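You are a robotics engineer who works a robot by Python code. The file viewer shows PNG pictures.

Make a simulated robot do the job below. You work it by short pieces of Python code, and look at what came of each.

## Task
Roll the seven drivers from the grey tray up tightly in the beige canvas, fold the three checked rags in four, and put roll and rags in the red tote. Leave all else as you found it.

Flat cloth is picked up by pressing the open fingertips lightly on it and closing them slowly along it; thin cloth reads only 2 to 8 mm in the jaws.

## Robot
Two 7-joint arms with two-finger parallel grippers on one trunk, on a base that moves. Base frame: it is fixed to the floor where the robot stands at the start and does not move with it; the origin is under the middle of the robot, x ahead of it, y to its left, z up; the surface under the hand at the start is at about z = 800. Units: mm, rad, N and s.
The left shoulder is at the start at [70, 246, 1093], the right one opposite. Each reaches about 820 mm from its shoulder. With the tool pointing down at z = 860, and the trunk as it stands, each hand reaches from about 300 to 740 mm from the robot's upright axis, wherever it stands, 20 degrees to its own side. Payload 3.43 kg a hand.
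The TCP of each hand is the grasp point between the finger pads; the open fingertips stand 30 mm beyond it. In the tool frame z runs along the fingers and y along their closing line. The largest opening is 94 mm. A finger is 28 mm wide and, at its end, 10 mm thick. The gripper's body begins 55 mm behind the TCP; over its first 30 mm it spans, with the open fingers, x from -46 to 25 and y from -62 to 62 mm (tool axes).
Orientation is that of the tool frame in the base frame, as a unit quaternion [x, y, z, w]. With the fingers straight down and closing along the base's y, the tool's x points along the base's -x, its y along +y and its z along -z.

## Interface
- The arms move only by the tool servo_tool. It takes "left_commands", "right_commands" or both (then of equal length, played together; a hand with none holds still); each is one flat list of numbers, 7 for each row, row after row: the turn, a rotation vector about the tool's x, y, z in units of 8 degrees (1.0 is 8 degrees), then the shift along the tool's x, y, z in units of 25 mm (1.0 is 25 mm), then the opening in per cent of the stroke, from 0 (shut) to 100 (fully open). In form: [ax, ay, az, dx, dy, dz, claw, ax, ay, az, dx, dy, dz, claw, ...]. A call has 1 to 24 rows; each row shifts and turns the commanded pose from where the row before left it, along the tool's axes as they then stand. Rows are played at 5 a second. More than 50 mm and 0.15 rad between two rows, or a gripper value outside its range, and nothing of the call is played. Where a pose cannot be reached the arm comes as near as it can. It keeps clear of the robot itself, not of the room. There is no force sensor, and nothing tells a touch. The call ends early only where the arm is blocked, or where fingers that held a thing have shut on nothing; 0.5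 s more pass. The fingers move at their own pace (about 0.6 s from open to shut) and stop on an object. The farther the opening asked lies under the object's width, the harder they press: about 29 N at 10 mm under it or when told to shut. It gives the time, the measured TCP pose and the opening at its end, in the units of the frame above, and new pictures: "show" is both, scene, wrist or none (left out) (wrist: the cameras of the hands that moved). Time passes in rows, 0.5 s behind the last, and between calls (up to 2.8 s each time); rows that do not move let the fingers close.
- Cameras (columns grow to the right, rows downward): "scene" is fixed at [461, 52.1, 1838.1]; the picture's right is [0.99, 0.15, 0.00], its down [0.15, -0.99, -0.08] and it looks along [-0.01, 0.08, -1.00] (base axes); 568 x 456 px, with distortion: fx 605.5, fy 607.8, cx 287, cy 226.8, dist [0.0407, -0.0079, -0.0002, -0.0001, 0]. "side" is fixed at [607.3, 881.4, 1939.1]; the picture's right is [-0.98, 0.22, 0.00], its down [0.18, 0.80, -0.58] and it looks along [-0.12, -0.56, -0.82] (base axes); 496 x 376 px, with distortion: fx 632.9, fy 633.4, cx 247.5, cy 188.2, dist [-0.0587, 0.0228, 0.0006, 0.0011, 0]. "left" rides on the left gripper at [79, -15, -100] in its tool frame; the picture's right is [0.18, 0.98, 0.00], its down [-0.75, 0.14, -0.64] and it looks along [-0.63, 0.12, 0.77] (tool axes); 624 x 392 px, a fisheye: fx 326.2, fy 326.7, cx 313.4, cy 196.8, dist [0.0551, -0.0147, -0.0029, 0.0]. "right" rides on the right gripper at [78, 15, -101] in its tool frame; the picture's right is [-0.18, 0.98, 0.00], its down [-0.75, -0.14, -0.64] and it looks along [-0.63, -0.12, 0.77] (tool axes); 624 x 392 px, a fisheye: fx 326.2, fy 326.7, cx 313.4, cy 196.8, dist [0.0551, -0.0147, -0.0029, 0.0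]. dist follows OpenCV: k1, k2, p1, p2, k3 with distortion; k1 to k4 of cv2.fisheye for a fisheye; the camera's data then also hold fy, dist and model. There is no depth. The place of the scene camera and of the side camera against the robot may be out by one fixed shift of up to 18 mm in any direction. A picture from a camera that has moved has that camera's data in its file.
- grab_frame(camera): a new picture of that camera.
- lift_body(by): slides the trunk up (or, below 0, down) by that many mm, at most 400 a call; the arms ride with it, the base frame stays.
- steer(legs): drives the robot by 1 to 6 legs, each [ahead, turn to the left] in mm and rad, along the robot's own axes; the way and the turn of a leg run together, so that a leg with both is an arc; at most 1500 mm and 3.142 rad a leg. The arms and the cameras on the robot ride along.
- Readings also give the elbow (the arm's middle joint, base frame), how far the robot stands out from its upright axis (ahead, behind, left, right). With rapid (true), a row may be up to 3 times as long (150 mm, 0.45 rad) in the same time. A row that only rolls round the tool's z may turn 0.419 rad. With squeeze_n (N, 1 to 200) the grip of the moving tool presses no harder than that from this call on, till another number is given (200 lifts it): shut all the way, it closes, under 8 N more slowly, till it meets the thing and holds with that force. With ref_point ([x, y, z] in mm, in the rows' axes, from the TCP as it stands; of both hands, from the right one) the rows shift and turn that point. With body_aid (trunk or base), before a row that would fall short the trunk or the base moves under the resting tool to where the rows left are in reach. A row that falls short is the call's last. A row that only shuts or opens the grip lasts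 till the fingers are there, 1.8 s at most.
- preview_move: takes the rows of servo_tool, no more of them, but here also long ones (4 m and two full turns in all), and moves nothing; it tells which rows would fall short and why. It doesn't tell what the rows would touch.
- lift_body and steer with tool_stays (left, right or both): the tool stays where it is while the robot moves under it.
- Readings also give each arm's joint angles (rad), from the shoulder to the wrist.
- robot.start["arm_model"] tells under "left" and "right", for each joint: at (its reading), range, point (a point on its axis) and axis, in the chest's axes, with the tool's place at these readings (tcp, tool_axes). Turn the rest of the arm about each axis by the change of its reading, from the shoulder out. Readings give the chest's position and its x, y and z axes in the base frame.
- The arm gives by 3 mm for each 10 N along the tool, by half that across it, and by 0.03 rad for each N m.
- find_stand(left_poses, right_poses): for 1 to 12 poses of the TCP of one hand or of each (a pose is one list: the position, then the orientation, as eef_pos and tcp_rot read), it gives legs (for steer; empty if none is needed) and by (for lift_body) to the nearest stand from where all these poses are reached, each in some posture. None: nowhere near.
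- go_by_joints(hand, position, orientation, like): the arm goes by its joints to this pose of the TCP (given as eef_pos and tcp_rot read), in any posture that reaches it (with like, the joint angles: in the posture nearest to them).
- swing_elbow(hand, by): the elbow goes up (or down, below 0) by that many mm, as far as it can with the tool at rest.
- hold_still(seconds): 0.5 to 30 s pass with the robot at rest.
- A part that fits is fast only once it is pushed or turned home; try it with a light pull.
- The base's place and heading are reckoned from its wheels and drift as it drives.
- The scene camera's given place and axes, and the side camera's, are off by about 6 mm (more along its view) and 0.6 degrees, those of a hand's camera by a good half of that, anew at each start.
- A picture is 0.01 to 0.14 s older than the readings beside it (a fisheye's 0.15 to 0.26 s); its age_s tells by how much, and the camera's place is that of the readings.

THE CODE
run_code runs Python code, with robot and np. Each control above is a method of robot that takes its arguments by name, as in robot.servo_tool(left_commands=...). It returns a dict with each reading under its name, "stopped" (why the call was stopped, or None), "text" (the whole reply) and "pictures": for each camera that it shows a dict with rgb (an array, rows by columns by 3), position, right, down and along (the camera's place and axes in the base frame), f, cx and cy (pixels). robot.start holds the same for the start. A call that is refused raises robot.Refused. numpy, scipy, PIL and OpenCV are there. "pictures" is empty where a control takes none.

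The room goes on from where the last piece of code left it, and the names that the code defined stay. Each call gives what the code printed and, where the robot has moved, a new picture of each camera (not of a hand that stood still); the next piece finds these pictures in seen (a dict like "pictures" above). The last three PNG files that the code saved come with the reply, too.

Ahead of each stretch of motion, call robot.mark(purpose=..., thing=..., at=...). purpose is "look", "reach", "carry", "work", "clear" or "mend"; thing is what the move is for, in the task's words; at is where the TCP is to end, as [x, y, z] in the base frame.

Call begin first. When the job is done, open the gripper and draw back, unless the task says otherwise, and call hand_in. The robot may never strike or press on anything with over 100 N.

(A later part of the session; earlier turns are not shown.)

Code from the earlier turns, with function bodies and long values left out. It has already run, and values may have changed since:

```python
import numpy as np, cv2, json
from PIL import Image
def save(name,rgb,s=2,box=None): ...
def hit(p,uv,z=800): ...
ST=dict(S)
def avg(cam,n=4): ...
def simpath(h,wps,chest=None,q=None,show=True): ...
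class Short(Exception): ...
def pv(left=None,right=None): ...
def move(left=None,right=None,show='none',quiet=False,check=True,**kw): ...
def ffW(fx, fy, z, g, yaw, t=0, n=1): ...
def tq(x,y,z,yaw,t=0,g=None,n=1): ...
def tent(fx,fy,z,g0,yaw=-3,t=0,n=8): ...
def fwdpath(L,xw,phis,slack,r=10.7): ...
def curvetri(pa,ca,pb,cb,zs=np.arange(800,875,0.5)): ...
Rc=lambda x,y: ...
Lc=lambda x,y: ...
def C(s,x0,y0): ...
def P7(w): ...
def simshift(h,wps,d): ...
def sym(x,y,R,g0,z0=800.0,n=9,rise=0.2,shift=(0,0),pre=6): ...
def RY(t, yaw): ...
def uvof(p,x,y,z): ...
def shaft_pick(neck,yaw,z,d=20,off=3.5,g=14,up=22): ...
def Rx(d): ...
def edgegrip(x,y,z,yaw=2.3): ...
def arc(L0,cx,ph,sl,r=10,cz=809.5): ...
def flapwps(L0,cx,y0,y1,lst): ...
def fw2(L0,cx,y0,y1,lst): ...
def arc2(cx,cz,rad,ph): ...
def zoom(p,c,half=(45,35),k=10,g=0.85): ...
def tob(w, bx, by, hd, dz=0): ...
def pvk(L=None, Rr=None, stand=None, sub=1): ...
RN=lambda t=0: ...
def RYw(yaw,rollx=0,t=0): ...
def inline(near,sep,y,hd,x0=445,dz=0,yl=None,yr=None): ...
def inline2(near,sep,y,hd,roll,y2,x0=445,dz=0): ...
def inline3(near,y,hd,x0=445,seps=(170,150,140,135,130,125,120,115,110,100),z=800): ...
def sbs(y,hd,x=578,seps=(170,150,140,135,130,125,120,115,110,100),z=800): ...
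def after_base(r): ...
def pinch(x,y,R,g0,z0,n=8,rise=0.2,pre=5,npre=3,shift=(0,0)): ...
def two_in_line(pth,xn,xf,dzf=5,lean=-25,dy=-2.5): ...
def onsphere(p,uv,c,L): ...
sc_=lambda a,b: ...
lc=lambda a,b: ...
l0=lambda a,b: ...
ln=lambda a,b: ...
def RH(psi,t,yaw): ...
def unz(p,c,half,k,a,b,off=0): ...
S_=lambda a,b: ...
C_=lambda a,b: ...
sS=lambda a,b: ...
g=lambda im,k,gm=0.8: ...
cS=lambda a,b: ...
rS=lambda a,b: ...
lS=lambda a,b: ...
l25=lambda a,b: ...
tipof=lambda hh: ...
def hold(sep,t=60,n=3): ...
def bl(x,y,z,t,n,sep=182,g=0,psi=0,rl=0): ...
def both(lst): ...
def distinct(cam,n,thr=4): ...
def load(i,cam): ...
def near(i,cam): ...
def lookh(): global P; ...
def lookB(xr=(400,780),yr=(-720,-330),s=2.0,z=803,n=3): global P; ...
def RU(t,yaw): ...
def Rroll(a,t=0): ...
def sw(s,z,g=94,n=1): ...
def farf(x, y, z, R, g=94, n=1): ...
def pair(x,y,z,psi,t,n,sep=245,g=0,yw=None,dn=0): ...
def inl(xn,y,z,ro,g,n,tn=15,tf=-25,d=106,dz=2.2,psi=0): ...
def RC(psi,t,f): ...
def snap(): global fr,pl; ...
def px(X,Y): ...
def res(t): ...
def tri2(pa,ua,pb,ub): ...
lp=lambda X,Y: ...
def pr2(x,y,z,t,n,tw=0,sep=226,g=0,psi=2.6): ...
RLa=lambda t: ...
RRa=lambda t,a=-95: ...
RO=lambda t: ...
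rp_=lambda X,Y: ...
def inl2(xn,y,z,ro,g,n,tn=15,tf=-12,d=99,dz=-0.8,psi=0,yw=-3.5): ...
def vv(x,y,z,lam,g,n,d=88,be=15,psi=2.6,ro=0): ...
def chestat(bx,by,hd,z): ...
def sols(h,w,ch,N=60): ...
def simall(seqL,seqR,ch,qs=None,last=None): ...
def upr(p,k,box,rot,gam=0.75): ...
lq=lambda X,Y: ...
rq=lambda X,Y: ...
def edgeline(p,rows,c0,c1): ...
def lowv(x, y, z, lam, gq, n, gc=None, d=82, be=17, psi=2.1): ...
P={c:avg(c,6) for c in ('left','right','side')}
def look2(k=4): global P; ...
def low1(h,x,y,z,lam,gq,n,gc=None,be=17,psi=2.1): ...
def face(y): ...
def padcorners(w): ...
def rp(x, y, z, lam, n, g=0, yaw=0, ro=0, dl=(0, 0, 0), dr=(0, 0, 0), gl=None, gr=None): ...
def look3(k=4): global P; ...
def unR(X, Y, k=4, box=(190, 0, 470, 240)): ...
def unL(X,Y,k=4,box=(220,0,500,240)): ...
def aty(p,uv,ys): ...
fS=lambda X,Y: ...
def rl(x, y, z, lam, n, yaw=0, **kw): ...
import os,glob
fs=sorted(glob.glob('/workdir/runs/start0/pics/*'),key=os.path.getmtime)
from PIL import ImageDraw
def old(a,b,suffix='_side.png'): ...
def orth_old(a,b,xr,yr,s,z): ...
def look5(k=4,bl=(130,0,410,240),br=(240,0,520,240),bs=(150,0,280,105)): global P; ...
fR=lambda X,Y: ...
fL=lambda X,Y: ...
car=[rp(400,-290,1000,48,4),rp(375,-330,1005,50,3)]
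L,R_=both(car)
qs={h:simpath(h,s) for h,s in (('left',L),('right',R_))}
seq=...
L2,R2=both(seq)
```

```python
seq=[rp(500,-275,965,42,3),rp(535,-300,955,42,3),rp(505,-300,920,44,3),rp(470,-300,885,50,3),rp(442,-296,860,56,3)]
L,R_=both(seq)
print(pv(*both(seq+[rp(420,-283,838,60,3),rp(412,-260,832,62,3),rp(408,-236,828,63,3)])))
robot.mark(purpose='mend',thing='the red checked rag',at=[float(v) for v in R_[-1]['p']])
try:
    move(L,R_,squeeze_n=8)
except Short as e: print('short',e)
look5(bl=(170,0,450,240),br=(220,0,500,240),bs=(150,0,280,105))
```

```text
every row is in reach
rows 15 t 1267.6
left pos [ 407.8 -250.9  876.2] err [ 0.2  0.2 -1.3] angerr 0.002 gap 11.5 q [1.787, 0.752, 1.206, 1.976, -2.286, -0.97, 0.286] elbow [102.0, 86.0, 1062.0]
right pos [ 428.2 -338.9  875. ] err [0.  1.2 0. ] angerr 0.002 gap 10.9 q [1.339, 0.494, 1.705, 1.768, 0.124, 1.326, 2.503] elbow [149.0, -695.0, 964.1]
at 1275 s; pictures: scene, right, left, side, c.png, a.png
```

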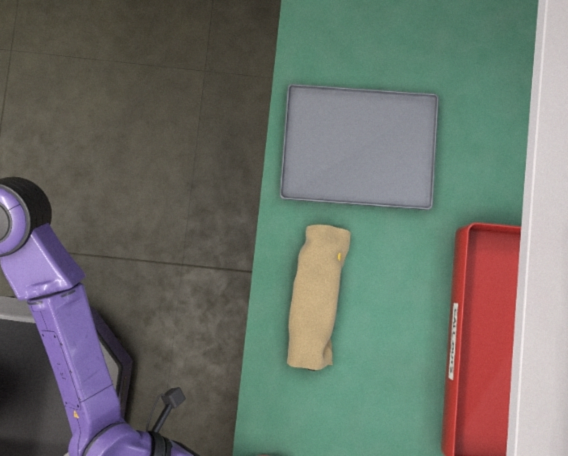

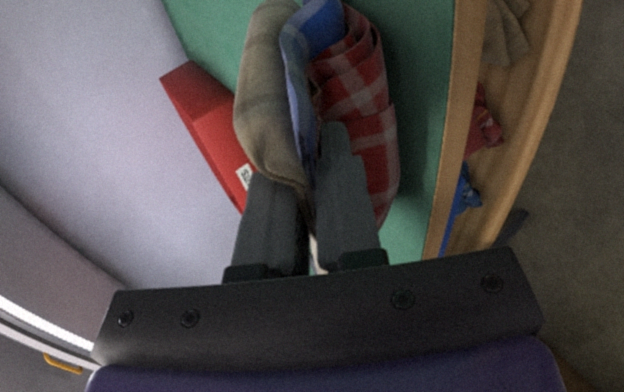

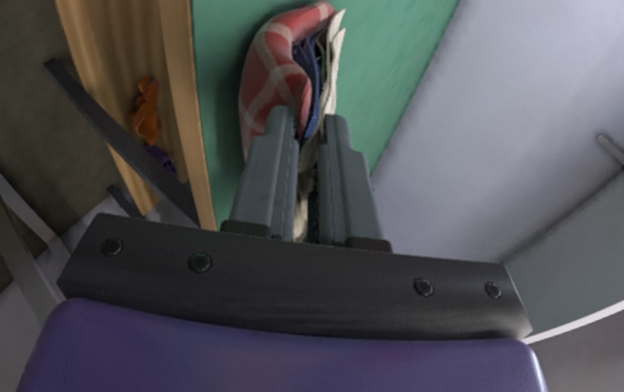

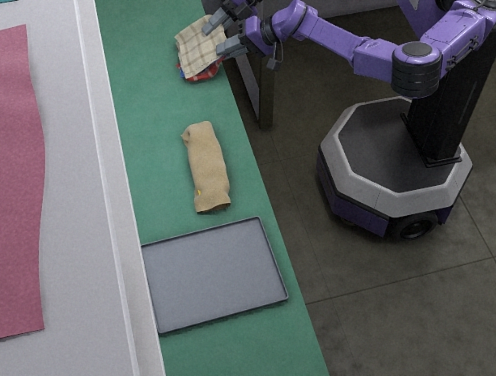

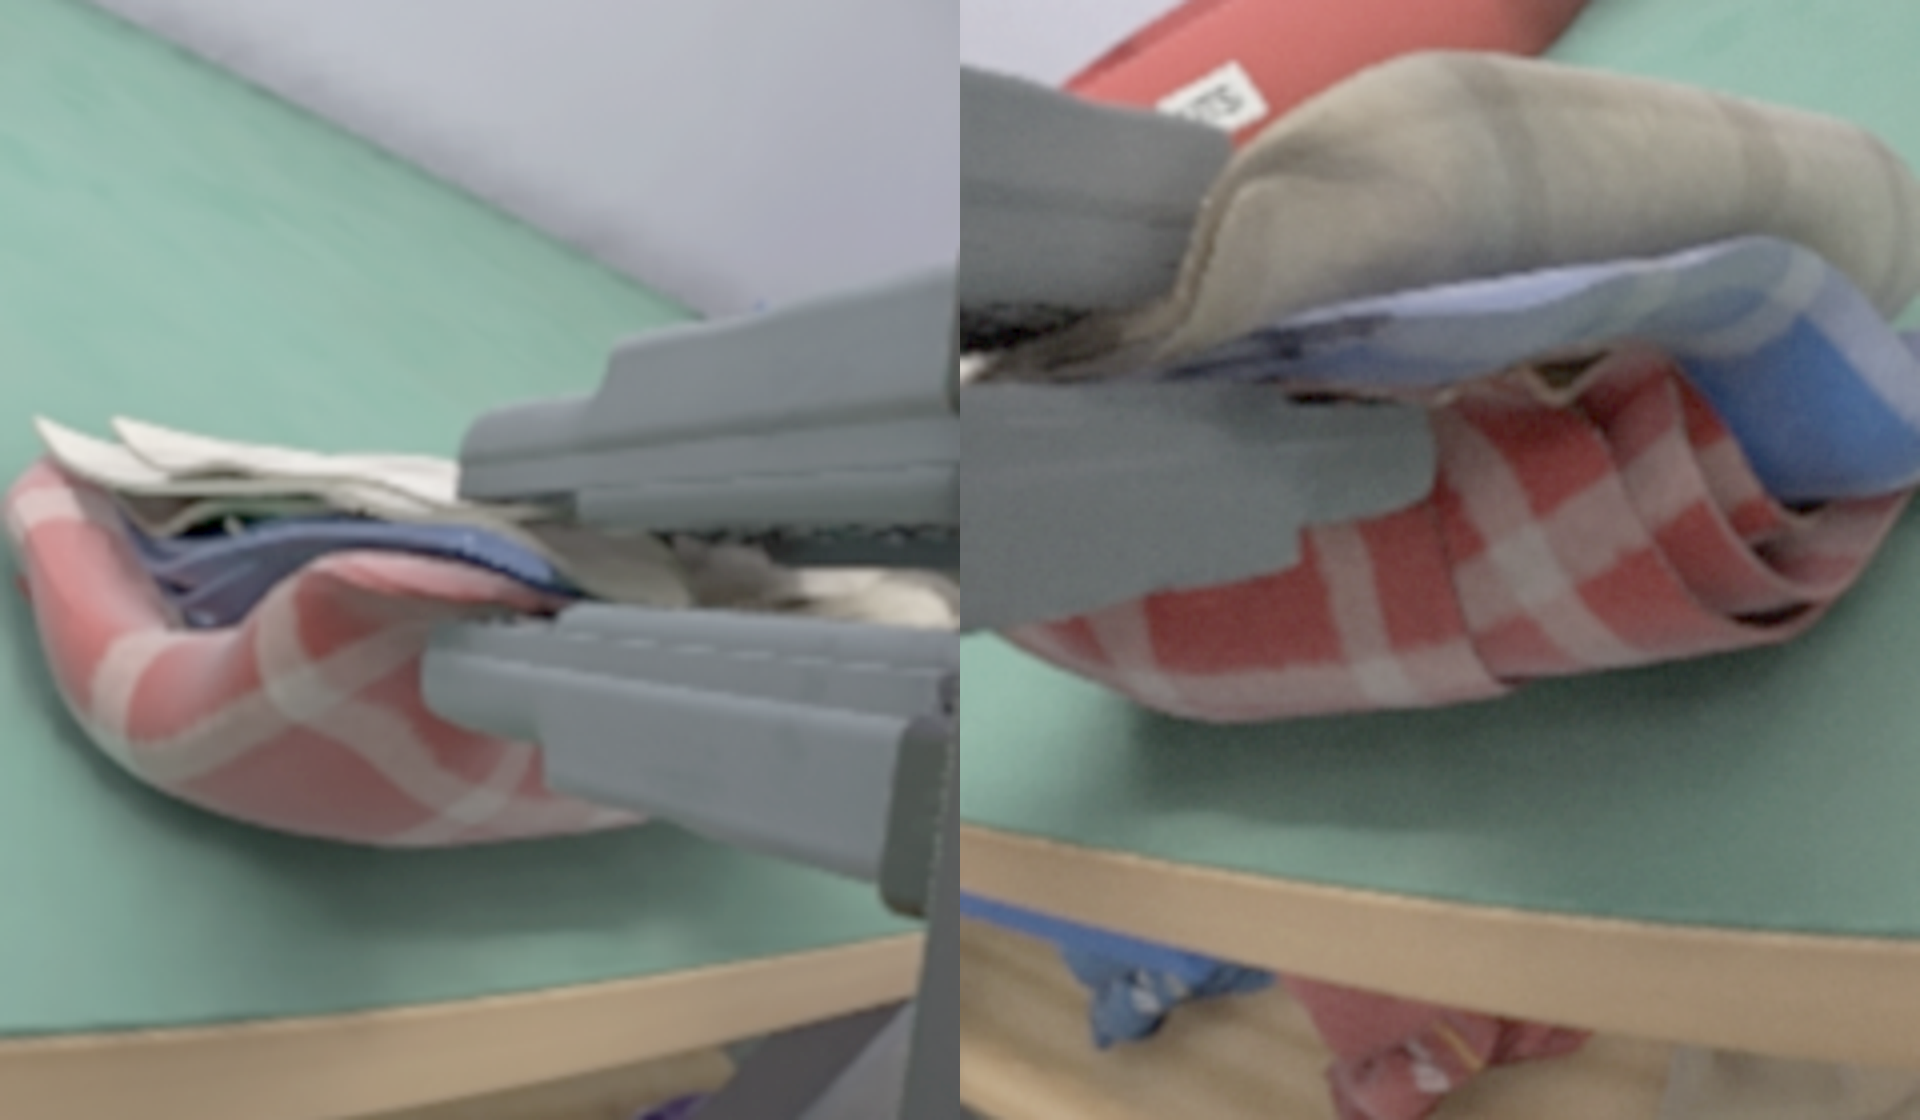

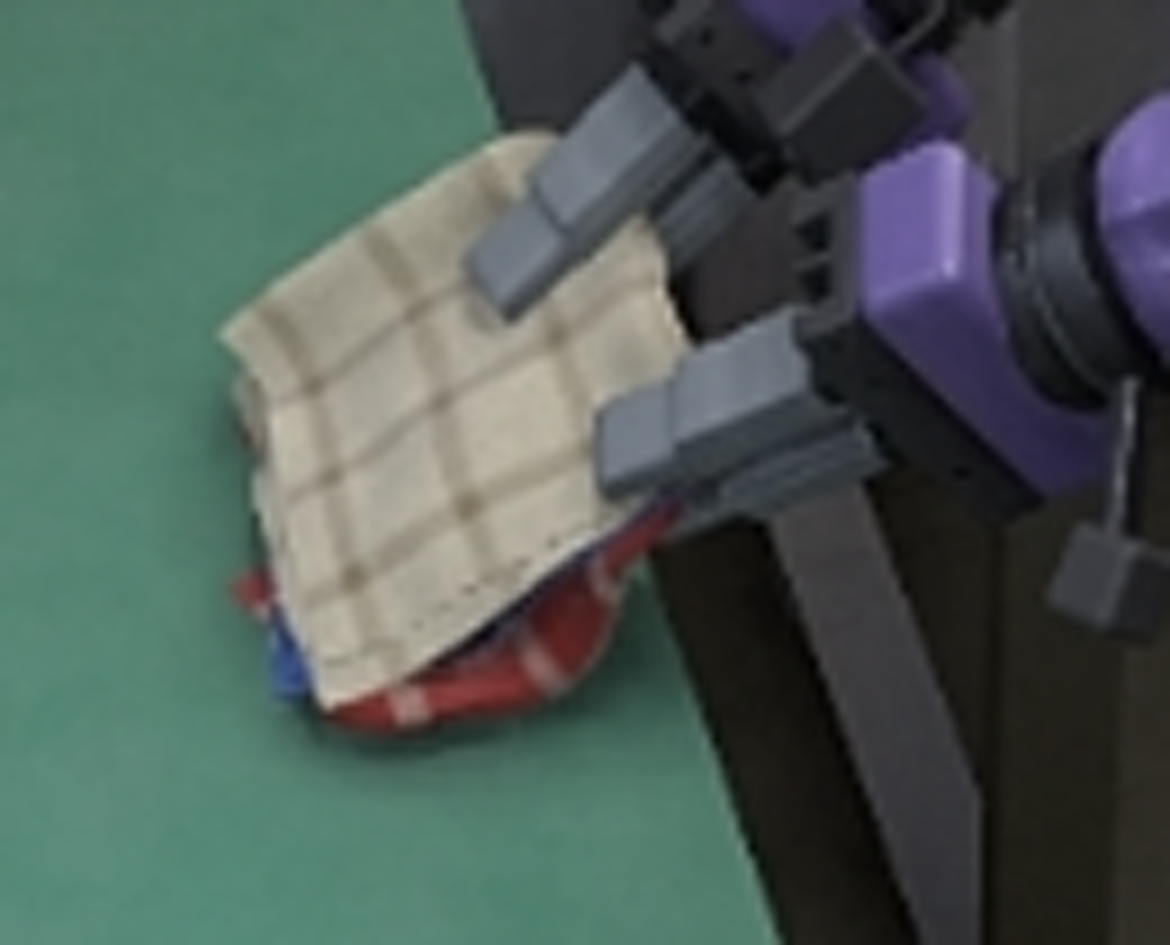

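```python
Q=avg('right',20)
im=np.array(upr(Q,10,(295,0,415,170),-1)).astype(float)
Image.fromarray((255*(im/255)**0.55).astype(np.uint8)).save('c.png')
idx=sorted([(int(os.path.basename(f).split('_')[0]),os.path.basename(f).split('_')[1][:-4],f) for f in fs if f.endswith('.png') and os.path.basename(f).split('_')[0].isdigit()])
sel=[t for t in idx if 2590<=t[0]<=2725]
keep=[];last={}
for n,c,f in sel:
    a=np.array(Image.open(f).convert('RGB').resize((80,60))).astype(float)
    if c not in last or np.abs(a-last[c]).mean()>2.5: keep.append((n,c,f));last[c]=a
print(len(keep),[(n,c) for n,c,f in keep])
sheet=Image.new('RGB',(5*384,5*270))
for i,(n,c,f) in enumerate(keep[:25]):
    im=Image.open(f).convert('RGB').resize((384,270));ImageDraw.Draw(im).text((3,3),f'{n} {c}',fill='yellow')
    sheet.paste(im,((i%5)*384,(i//5)*270))
sheet.save('b.png')
```

```text
67 [(2590, 'left'), (2592, 'right'), (2594, 'right'), (2596, 'scene'), (2596, 'side'), (2602, 'left'), (2603, 'left'), (2604, 'left'), (2605, 'right'), (2606, 'right'), (2607, 'right'), (2608, 'side'), (2611, 'left'), (2611, 'scene'), (2614, 'left'), (2614, 'right'), (2614, 'scene'), (2614, 'side'), (2617, 'scene'), (2623, 'left'), (2625, 'left'), (2626, 'right'), (2627, 'right'), (2628, 'right'), (2629, 'right'), (2631, 'right'), (2632, 'right'), (2633, 'right'), (2634, 'right'), (2636, 'left'), (2637, 'left'), (2638, 'left'), (2639, 'left'), (2640, 'left'), (2641, 'left'), (2647, 'side'), (2650, 'left'), (2651, 'left'), (2652, 'left'), (2653, 'right'), (2654, 'right'), (2655, 'right'), (2656, 'left'), (2656, 'right'), (2660, 'scene'), (2663, 'side'), (2666, 'left'), (2669, 'right'), (2670, 'right'), (2671, 'right'), (2672, 'left'), (2684, 'scene'), (2687, 'side'), (2690, 'left'), (2693, 'right'), (2695, 'right'), (2696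, 'right'), (2707, 'left'), (2708, 'left'), (2710, 'left'), (2711, 'right'), (2712, 'right'), (2713, 'right'), (2714, 'right'), (2715, 'side'), (2721, 'right'), (2721, 'scene')]
at 1283 s; pictures: c.png, b.png
```

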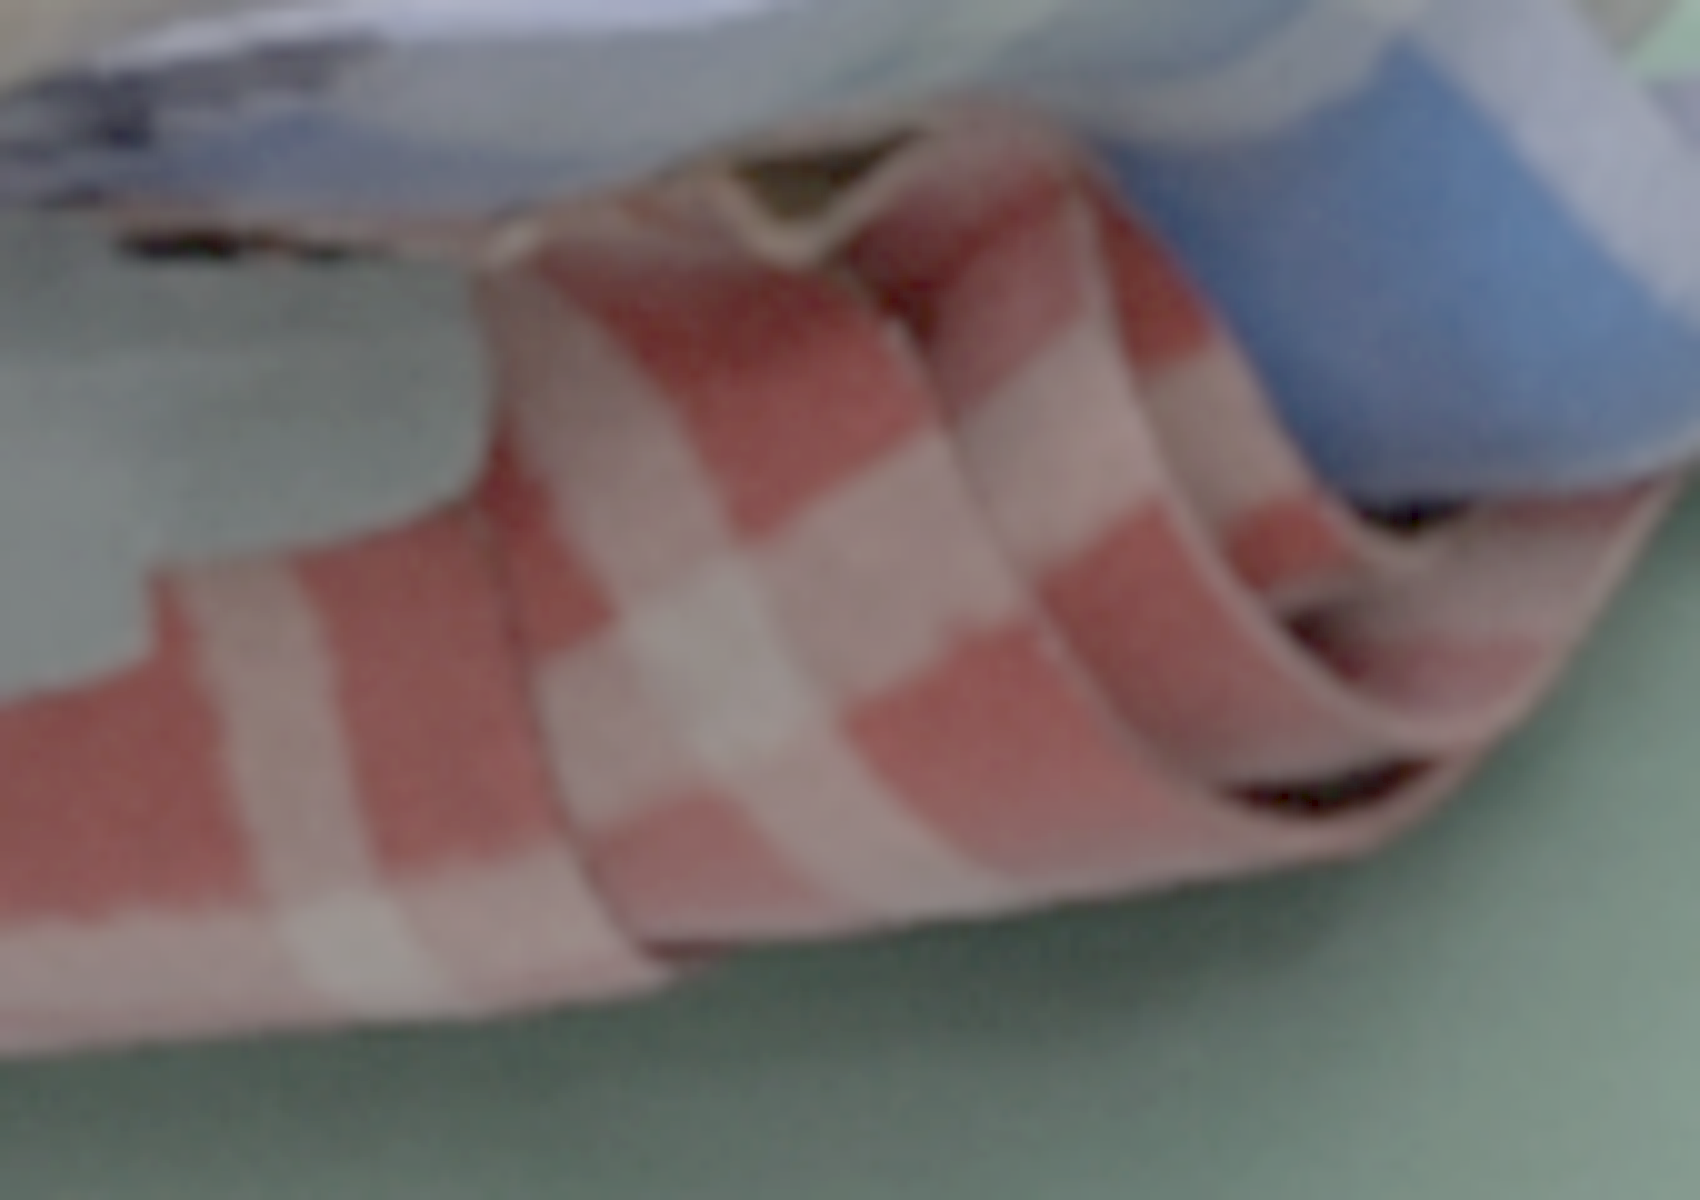

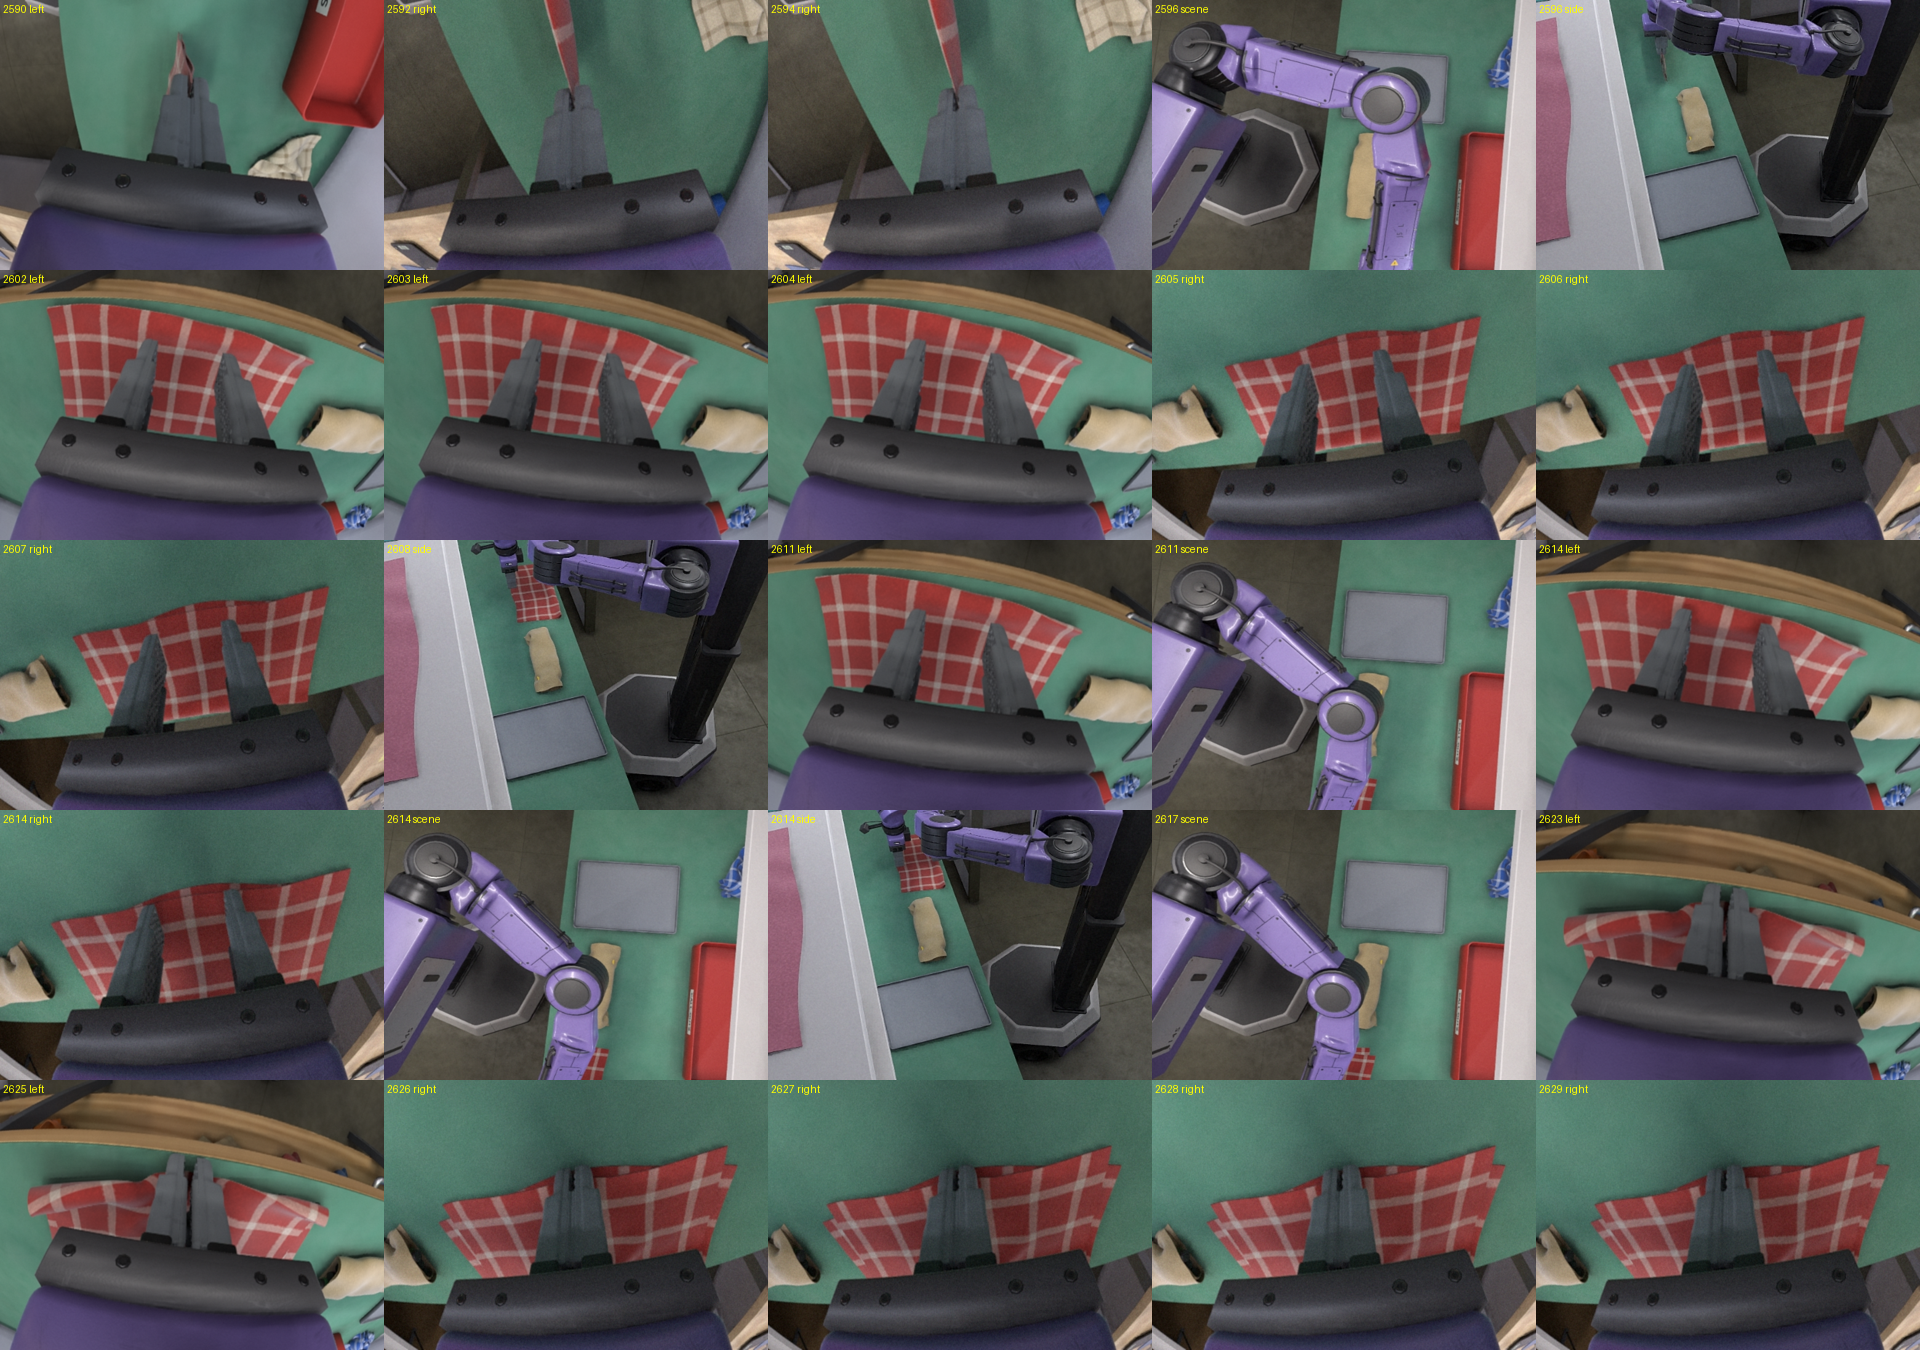

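```python
fS=lambda X,Y:(150+X/9,Y/9)
for nm,XY,z in (('a corner',(232,588),803),('ridge far',(335,718),812),('blue L',(280,697),815),('cream L',(328,708),825),('cream R',(222,335),835)):
    print(nm,np.round(hit(P['side'],np.array([fS(*XY)],float),z)))
P1=P
L,R_=both([rp(441,-272,855,56,4),rp(439,-250,850,56,4)])
robot.mark(purpose='mend',thing='the red checked rag',at=[float(v) for v in R_[-1]['p']])
try:
    move(L,R_,squeeze_n=8)
except Short as e: print('short',e)
look5(bl=(170,0,450,240),br=(220,0,500,240),bs=(150,0,280,105))
```

```text
a corner [ 529. -305.  803.]
ridge far [ 510. -239.  812.]
blue L [ 524. -247.  815.]
cream L [ 512. -230.  825.]
cream R [ 519. -375.  835.]
rows 8 t 1285.1
left pos [ 405.  -205.4  866.5] err [ 0.4 -0.3 -1. ] angerr 0.002 gap 11.5 q [1.799, 0.888, 1.161, 2.019, -2.339, -0.876, 0.211] elbow [75.0, 115.0, 1057.0]
right pos [ 425.1 -293.4  864.5] err [-0.1  0.7 -0.5] angerr 0.002 gap 10.9 q [1.337, 0.351, 1.676, 1.669, 0.07, 1.36, 2.539] elbow [161.0, -655.0, 960.0]
at 1292 s; pictures: scene, right, left, side, c.png, a.png
```

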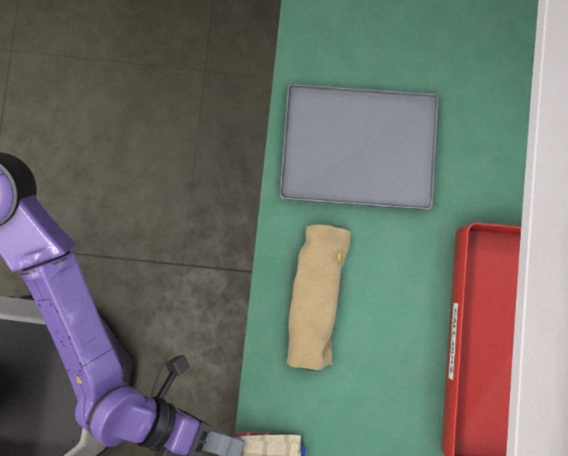

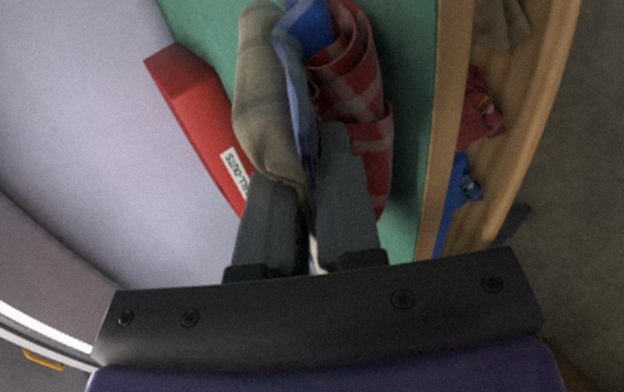

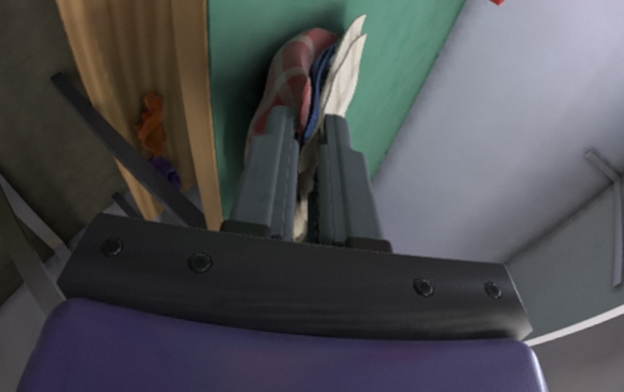

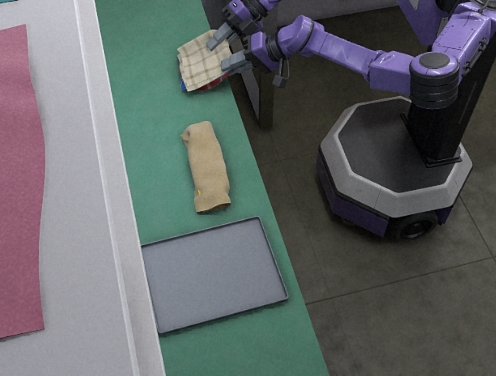

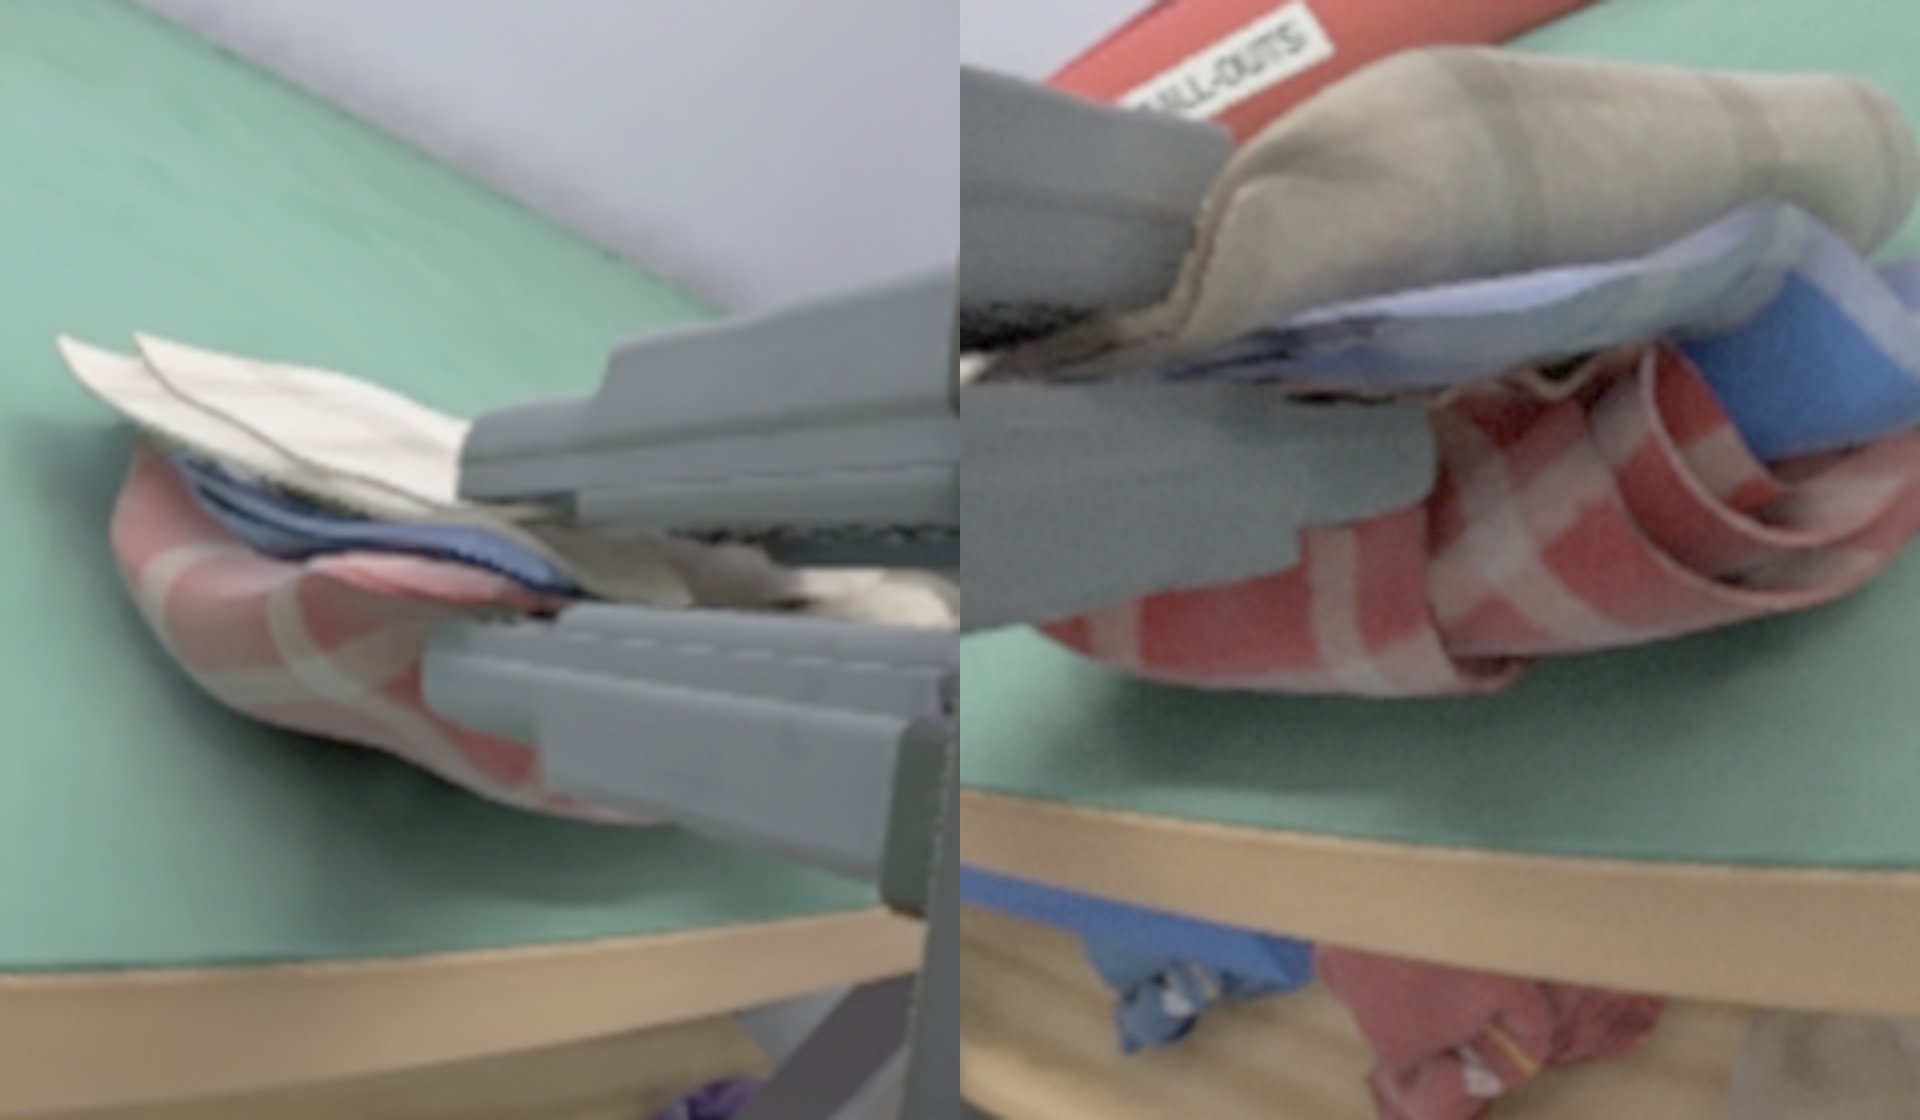

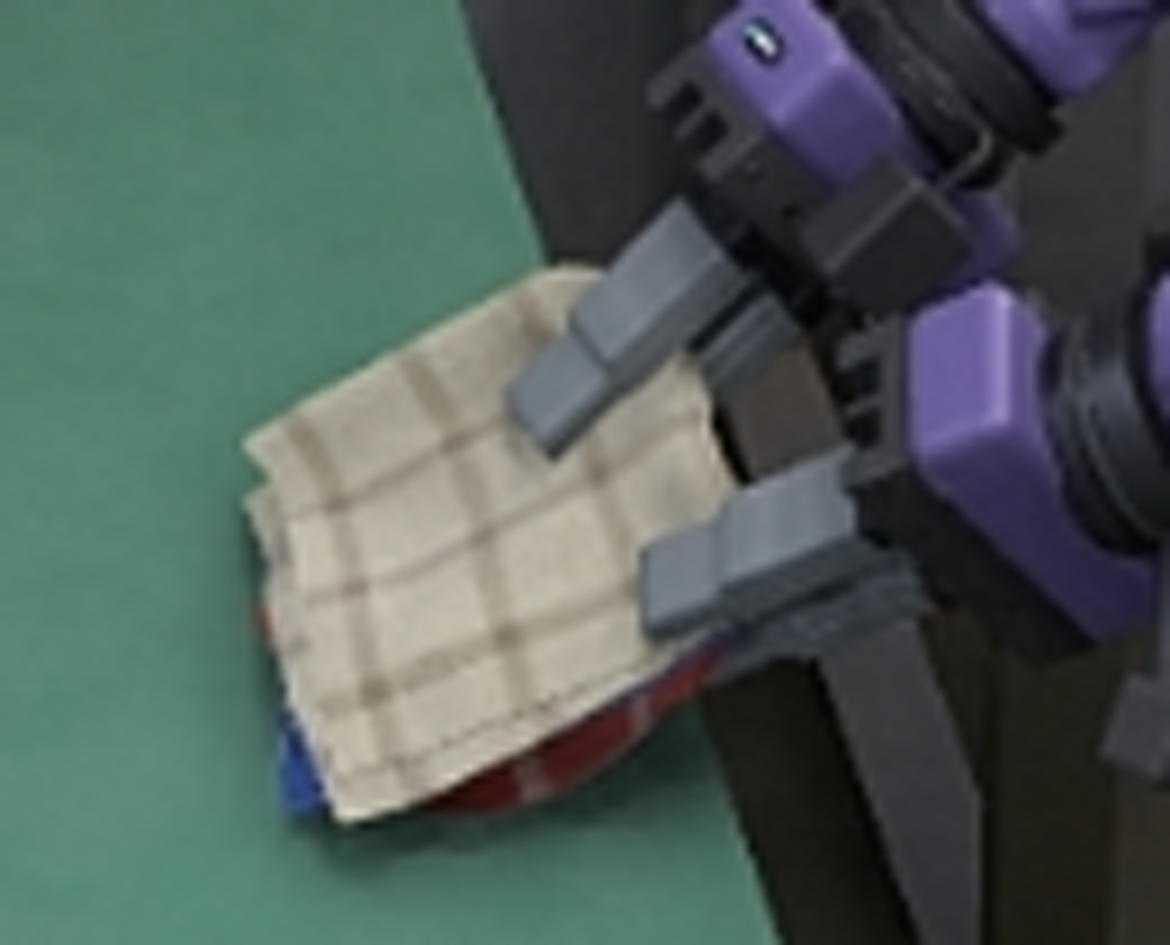

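```python
fR=lambda X,Y:(220+Y/4,240-(X-960)/4)
def H(p,uv,z): return np.round(hit(p,np.array([uv],float),z)).tolist()
print('before');print([H(P1['right'],fR(*XY),804) for XY in ((1770,632),(1820,600),(1860,560),(1900,505))],'a',H(P1['right'],fR(1520,680),802),H(P1['right'],fR(1250,720),802))
print('after');print([H(P['right'],fR(*XY),804) for XY in ((1800,605),(1870,570),(1915,525))],'a',H(P['right'],fR(1535,660),802),H(P['right'],fR(1480,692),802),H(P['right'],fR(1300,695),802))
for nm,XY,z in (('a corner',(253,612),803),('blue L',(285,815),815),('cream L',(342,825),825),('cream R',(245,442),835)):
    print(nm,H(P['side'],fS(*XY),z))
im=np.array(upr(P['right'],8,(270,0,420,200),-1)).astype(float)
Image.fromarray((255*(im/255)**0.55).astype(np.uint8)).save('c.png')
save('b.png',avg('scene',8)['rgb'],10,(200,400,340,456))
```

```text
before
[[463.0, -362.0, 804.0], [468.0, -367.0, 804.0], [474.0, -371.0, 804.0], [484.0, -374.0, 804.0]] a [457.0, -325.0, 802.0] [448.0, -277.0, 802.0]
after
[[453.0, -326.0, 804.0], [458.0, -333.0, 804.0], [465.0, -337.0, 804.0]] a [448.0, -291.0, 802.0] [443.0, -285.0, 802.0] [441.0, -253.0, 802.0]
a corner [525.0, -295.0, 803.0]
blue L [529.0, -203.0, 815.0]
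cream L [516.0, -186.0, 825.0]
cream R [519.0, -329.0, 835.0]
at 1296 s; pictures: c.png, b.png
```

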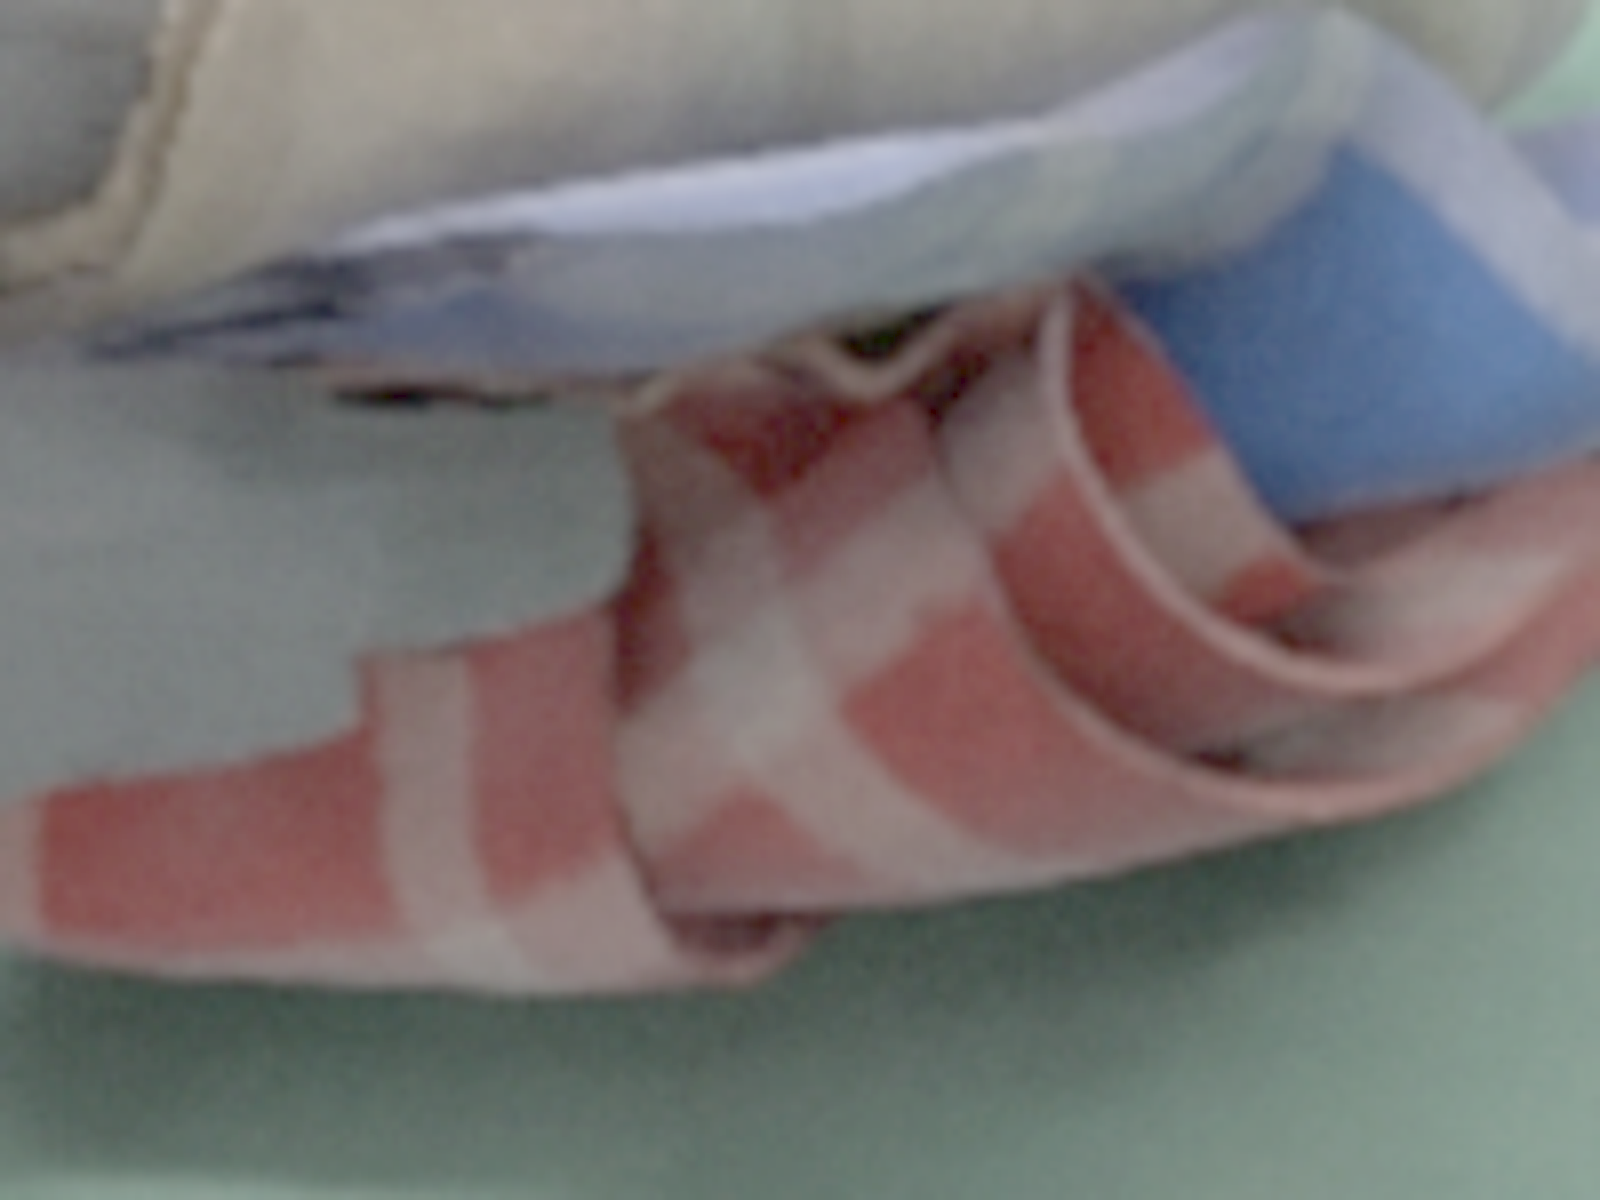

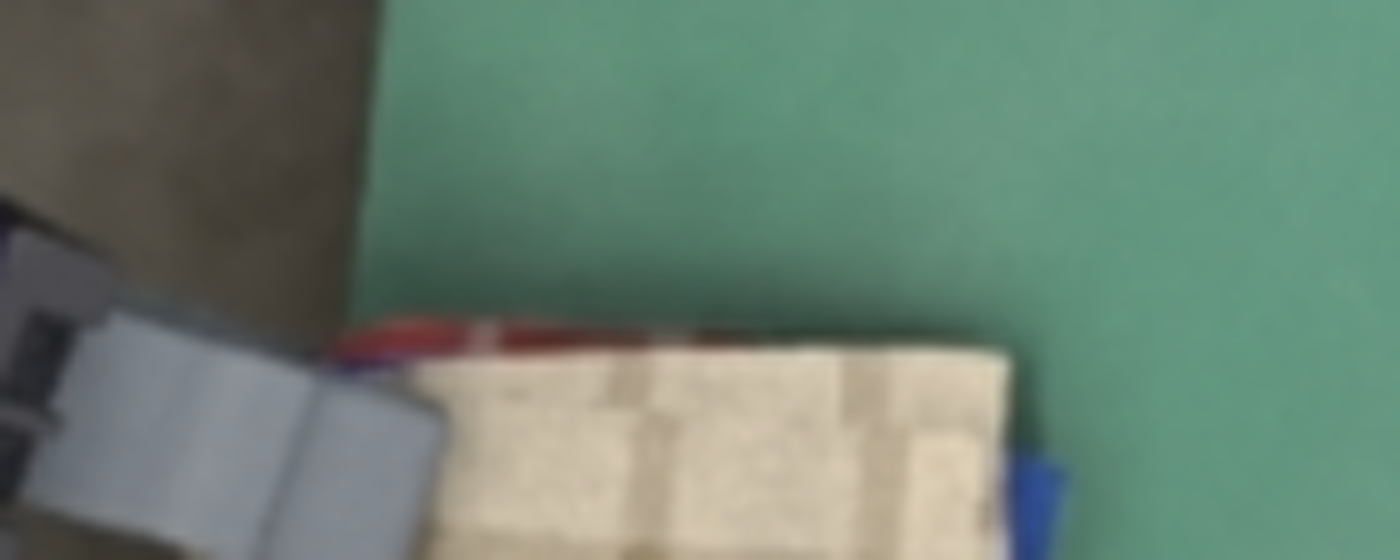

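```python
L,R_=both([rp(465,-245,875,52,3),rp(493,-233,898,46,3),rp(508,-223,910,42,3)])
robot.mark(purpose='mend',thing='the red checked rag',at=[float(v) for v in R_[-1]['p']])
try:
    move(L,R_,squeeze_n=8)
except Short as e: print('short',e)
look5(bl=(130,0,410,240),br=(240,0,520,240),bs=(150,0,280,105))
save('b.png',P['right']['rgb'],6,(270,0,470,200))
```

```text
rows 9 t 1299.3
left pos [ 479.1 -177.8  933.8] err [ 0.3  0.1 -1.1] angerr 0.007 gap 11.5 q [1.962, 0.735, 1.178, 1.585, -1.443, -0.862, -0.476] elbow [94.0, 82.0, 1101.0]
right pos [ 497.7 -265.8  928.2] err [-0.6  1.2 -0.1] angerr 0.007 gap 10.9 q [1.504, 0.068, 1.819, 1.089, 0.522, 1.372, 2.131] elbow [175.0, -574.0, 1010.0]
at 1307 s; pictures: scene, right, left, side, c.png, a.png, b.png
```

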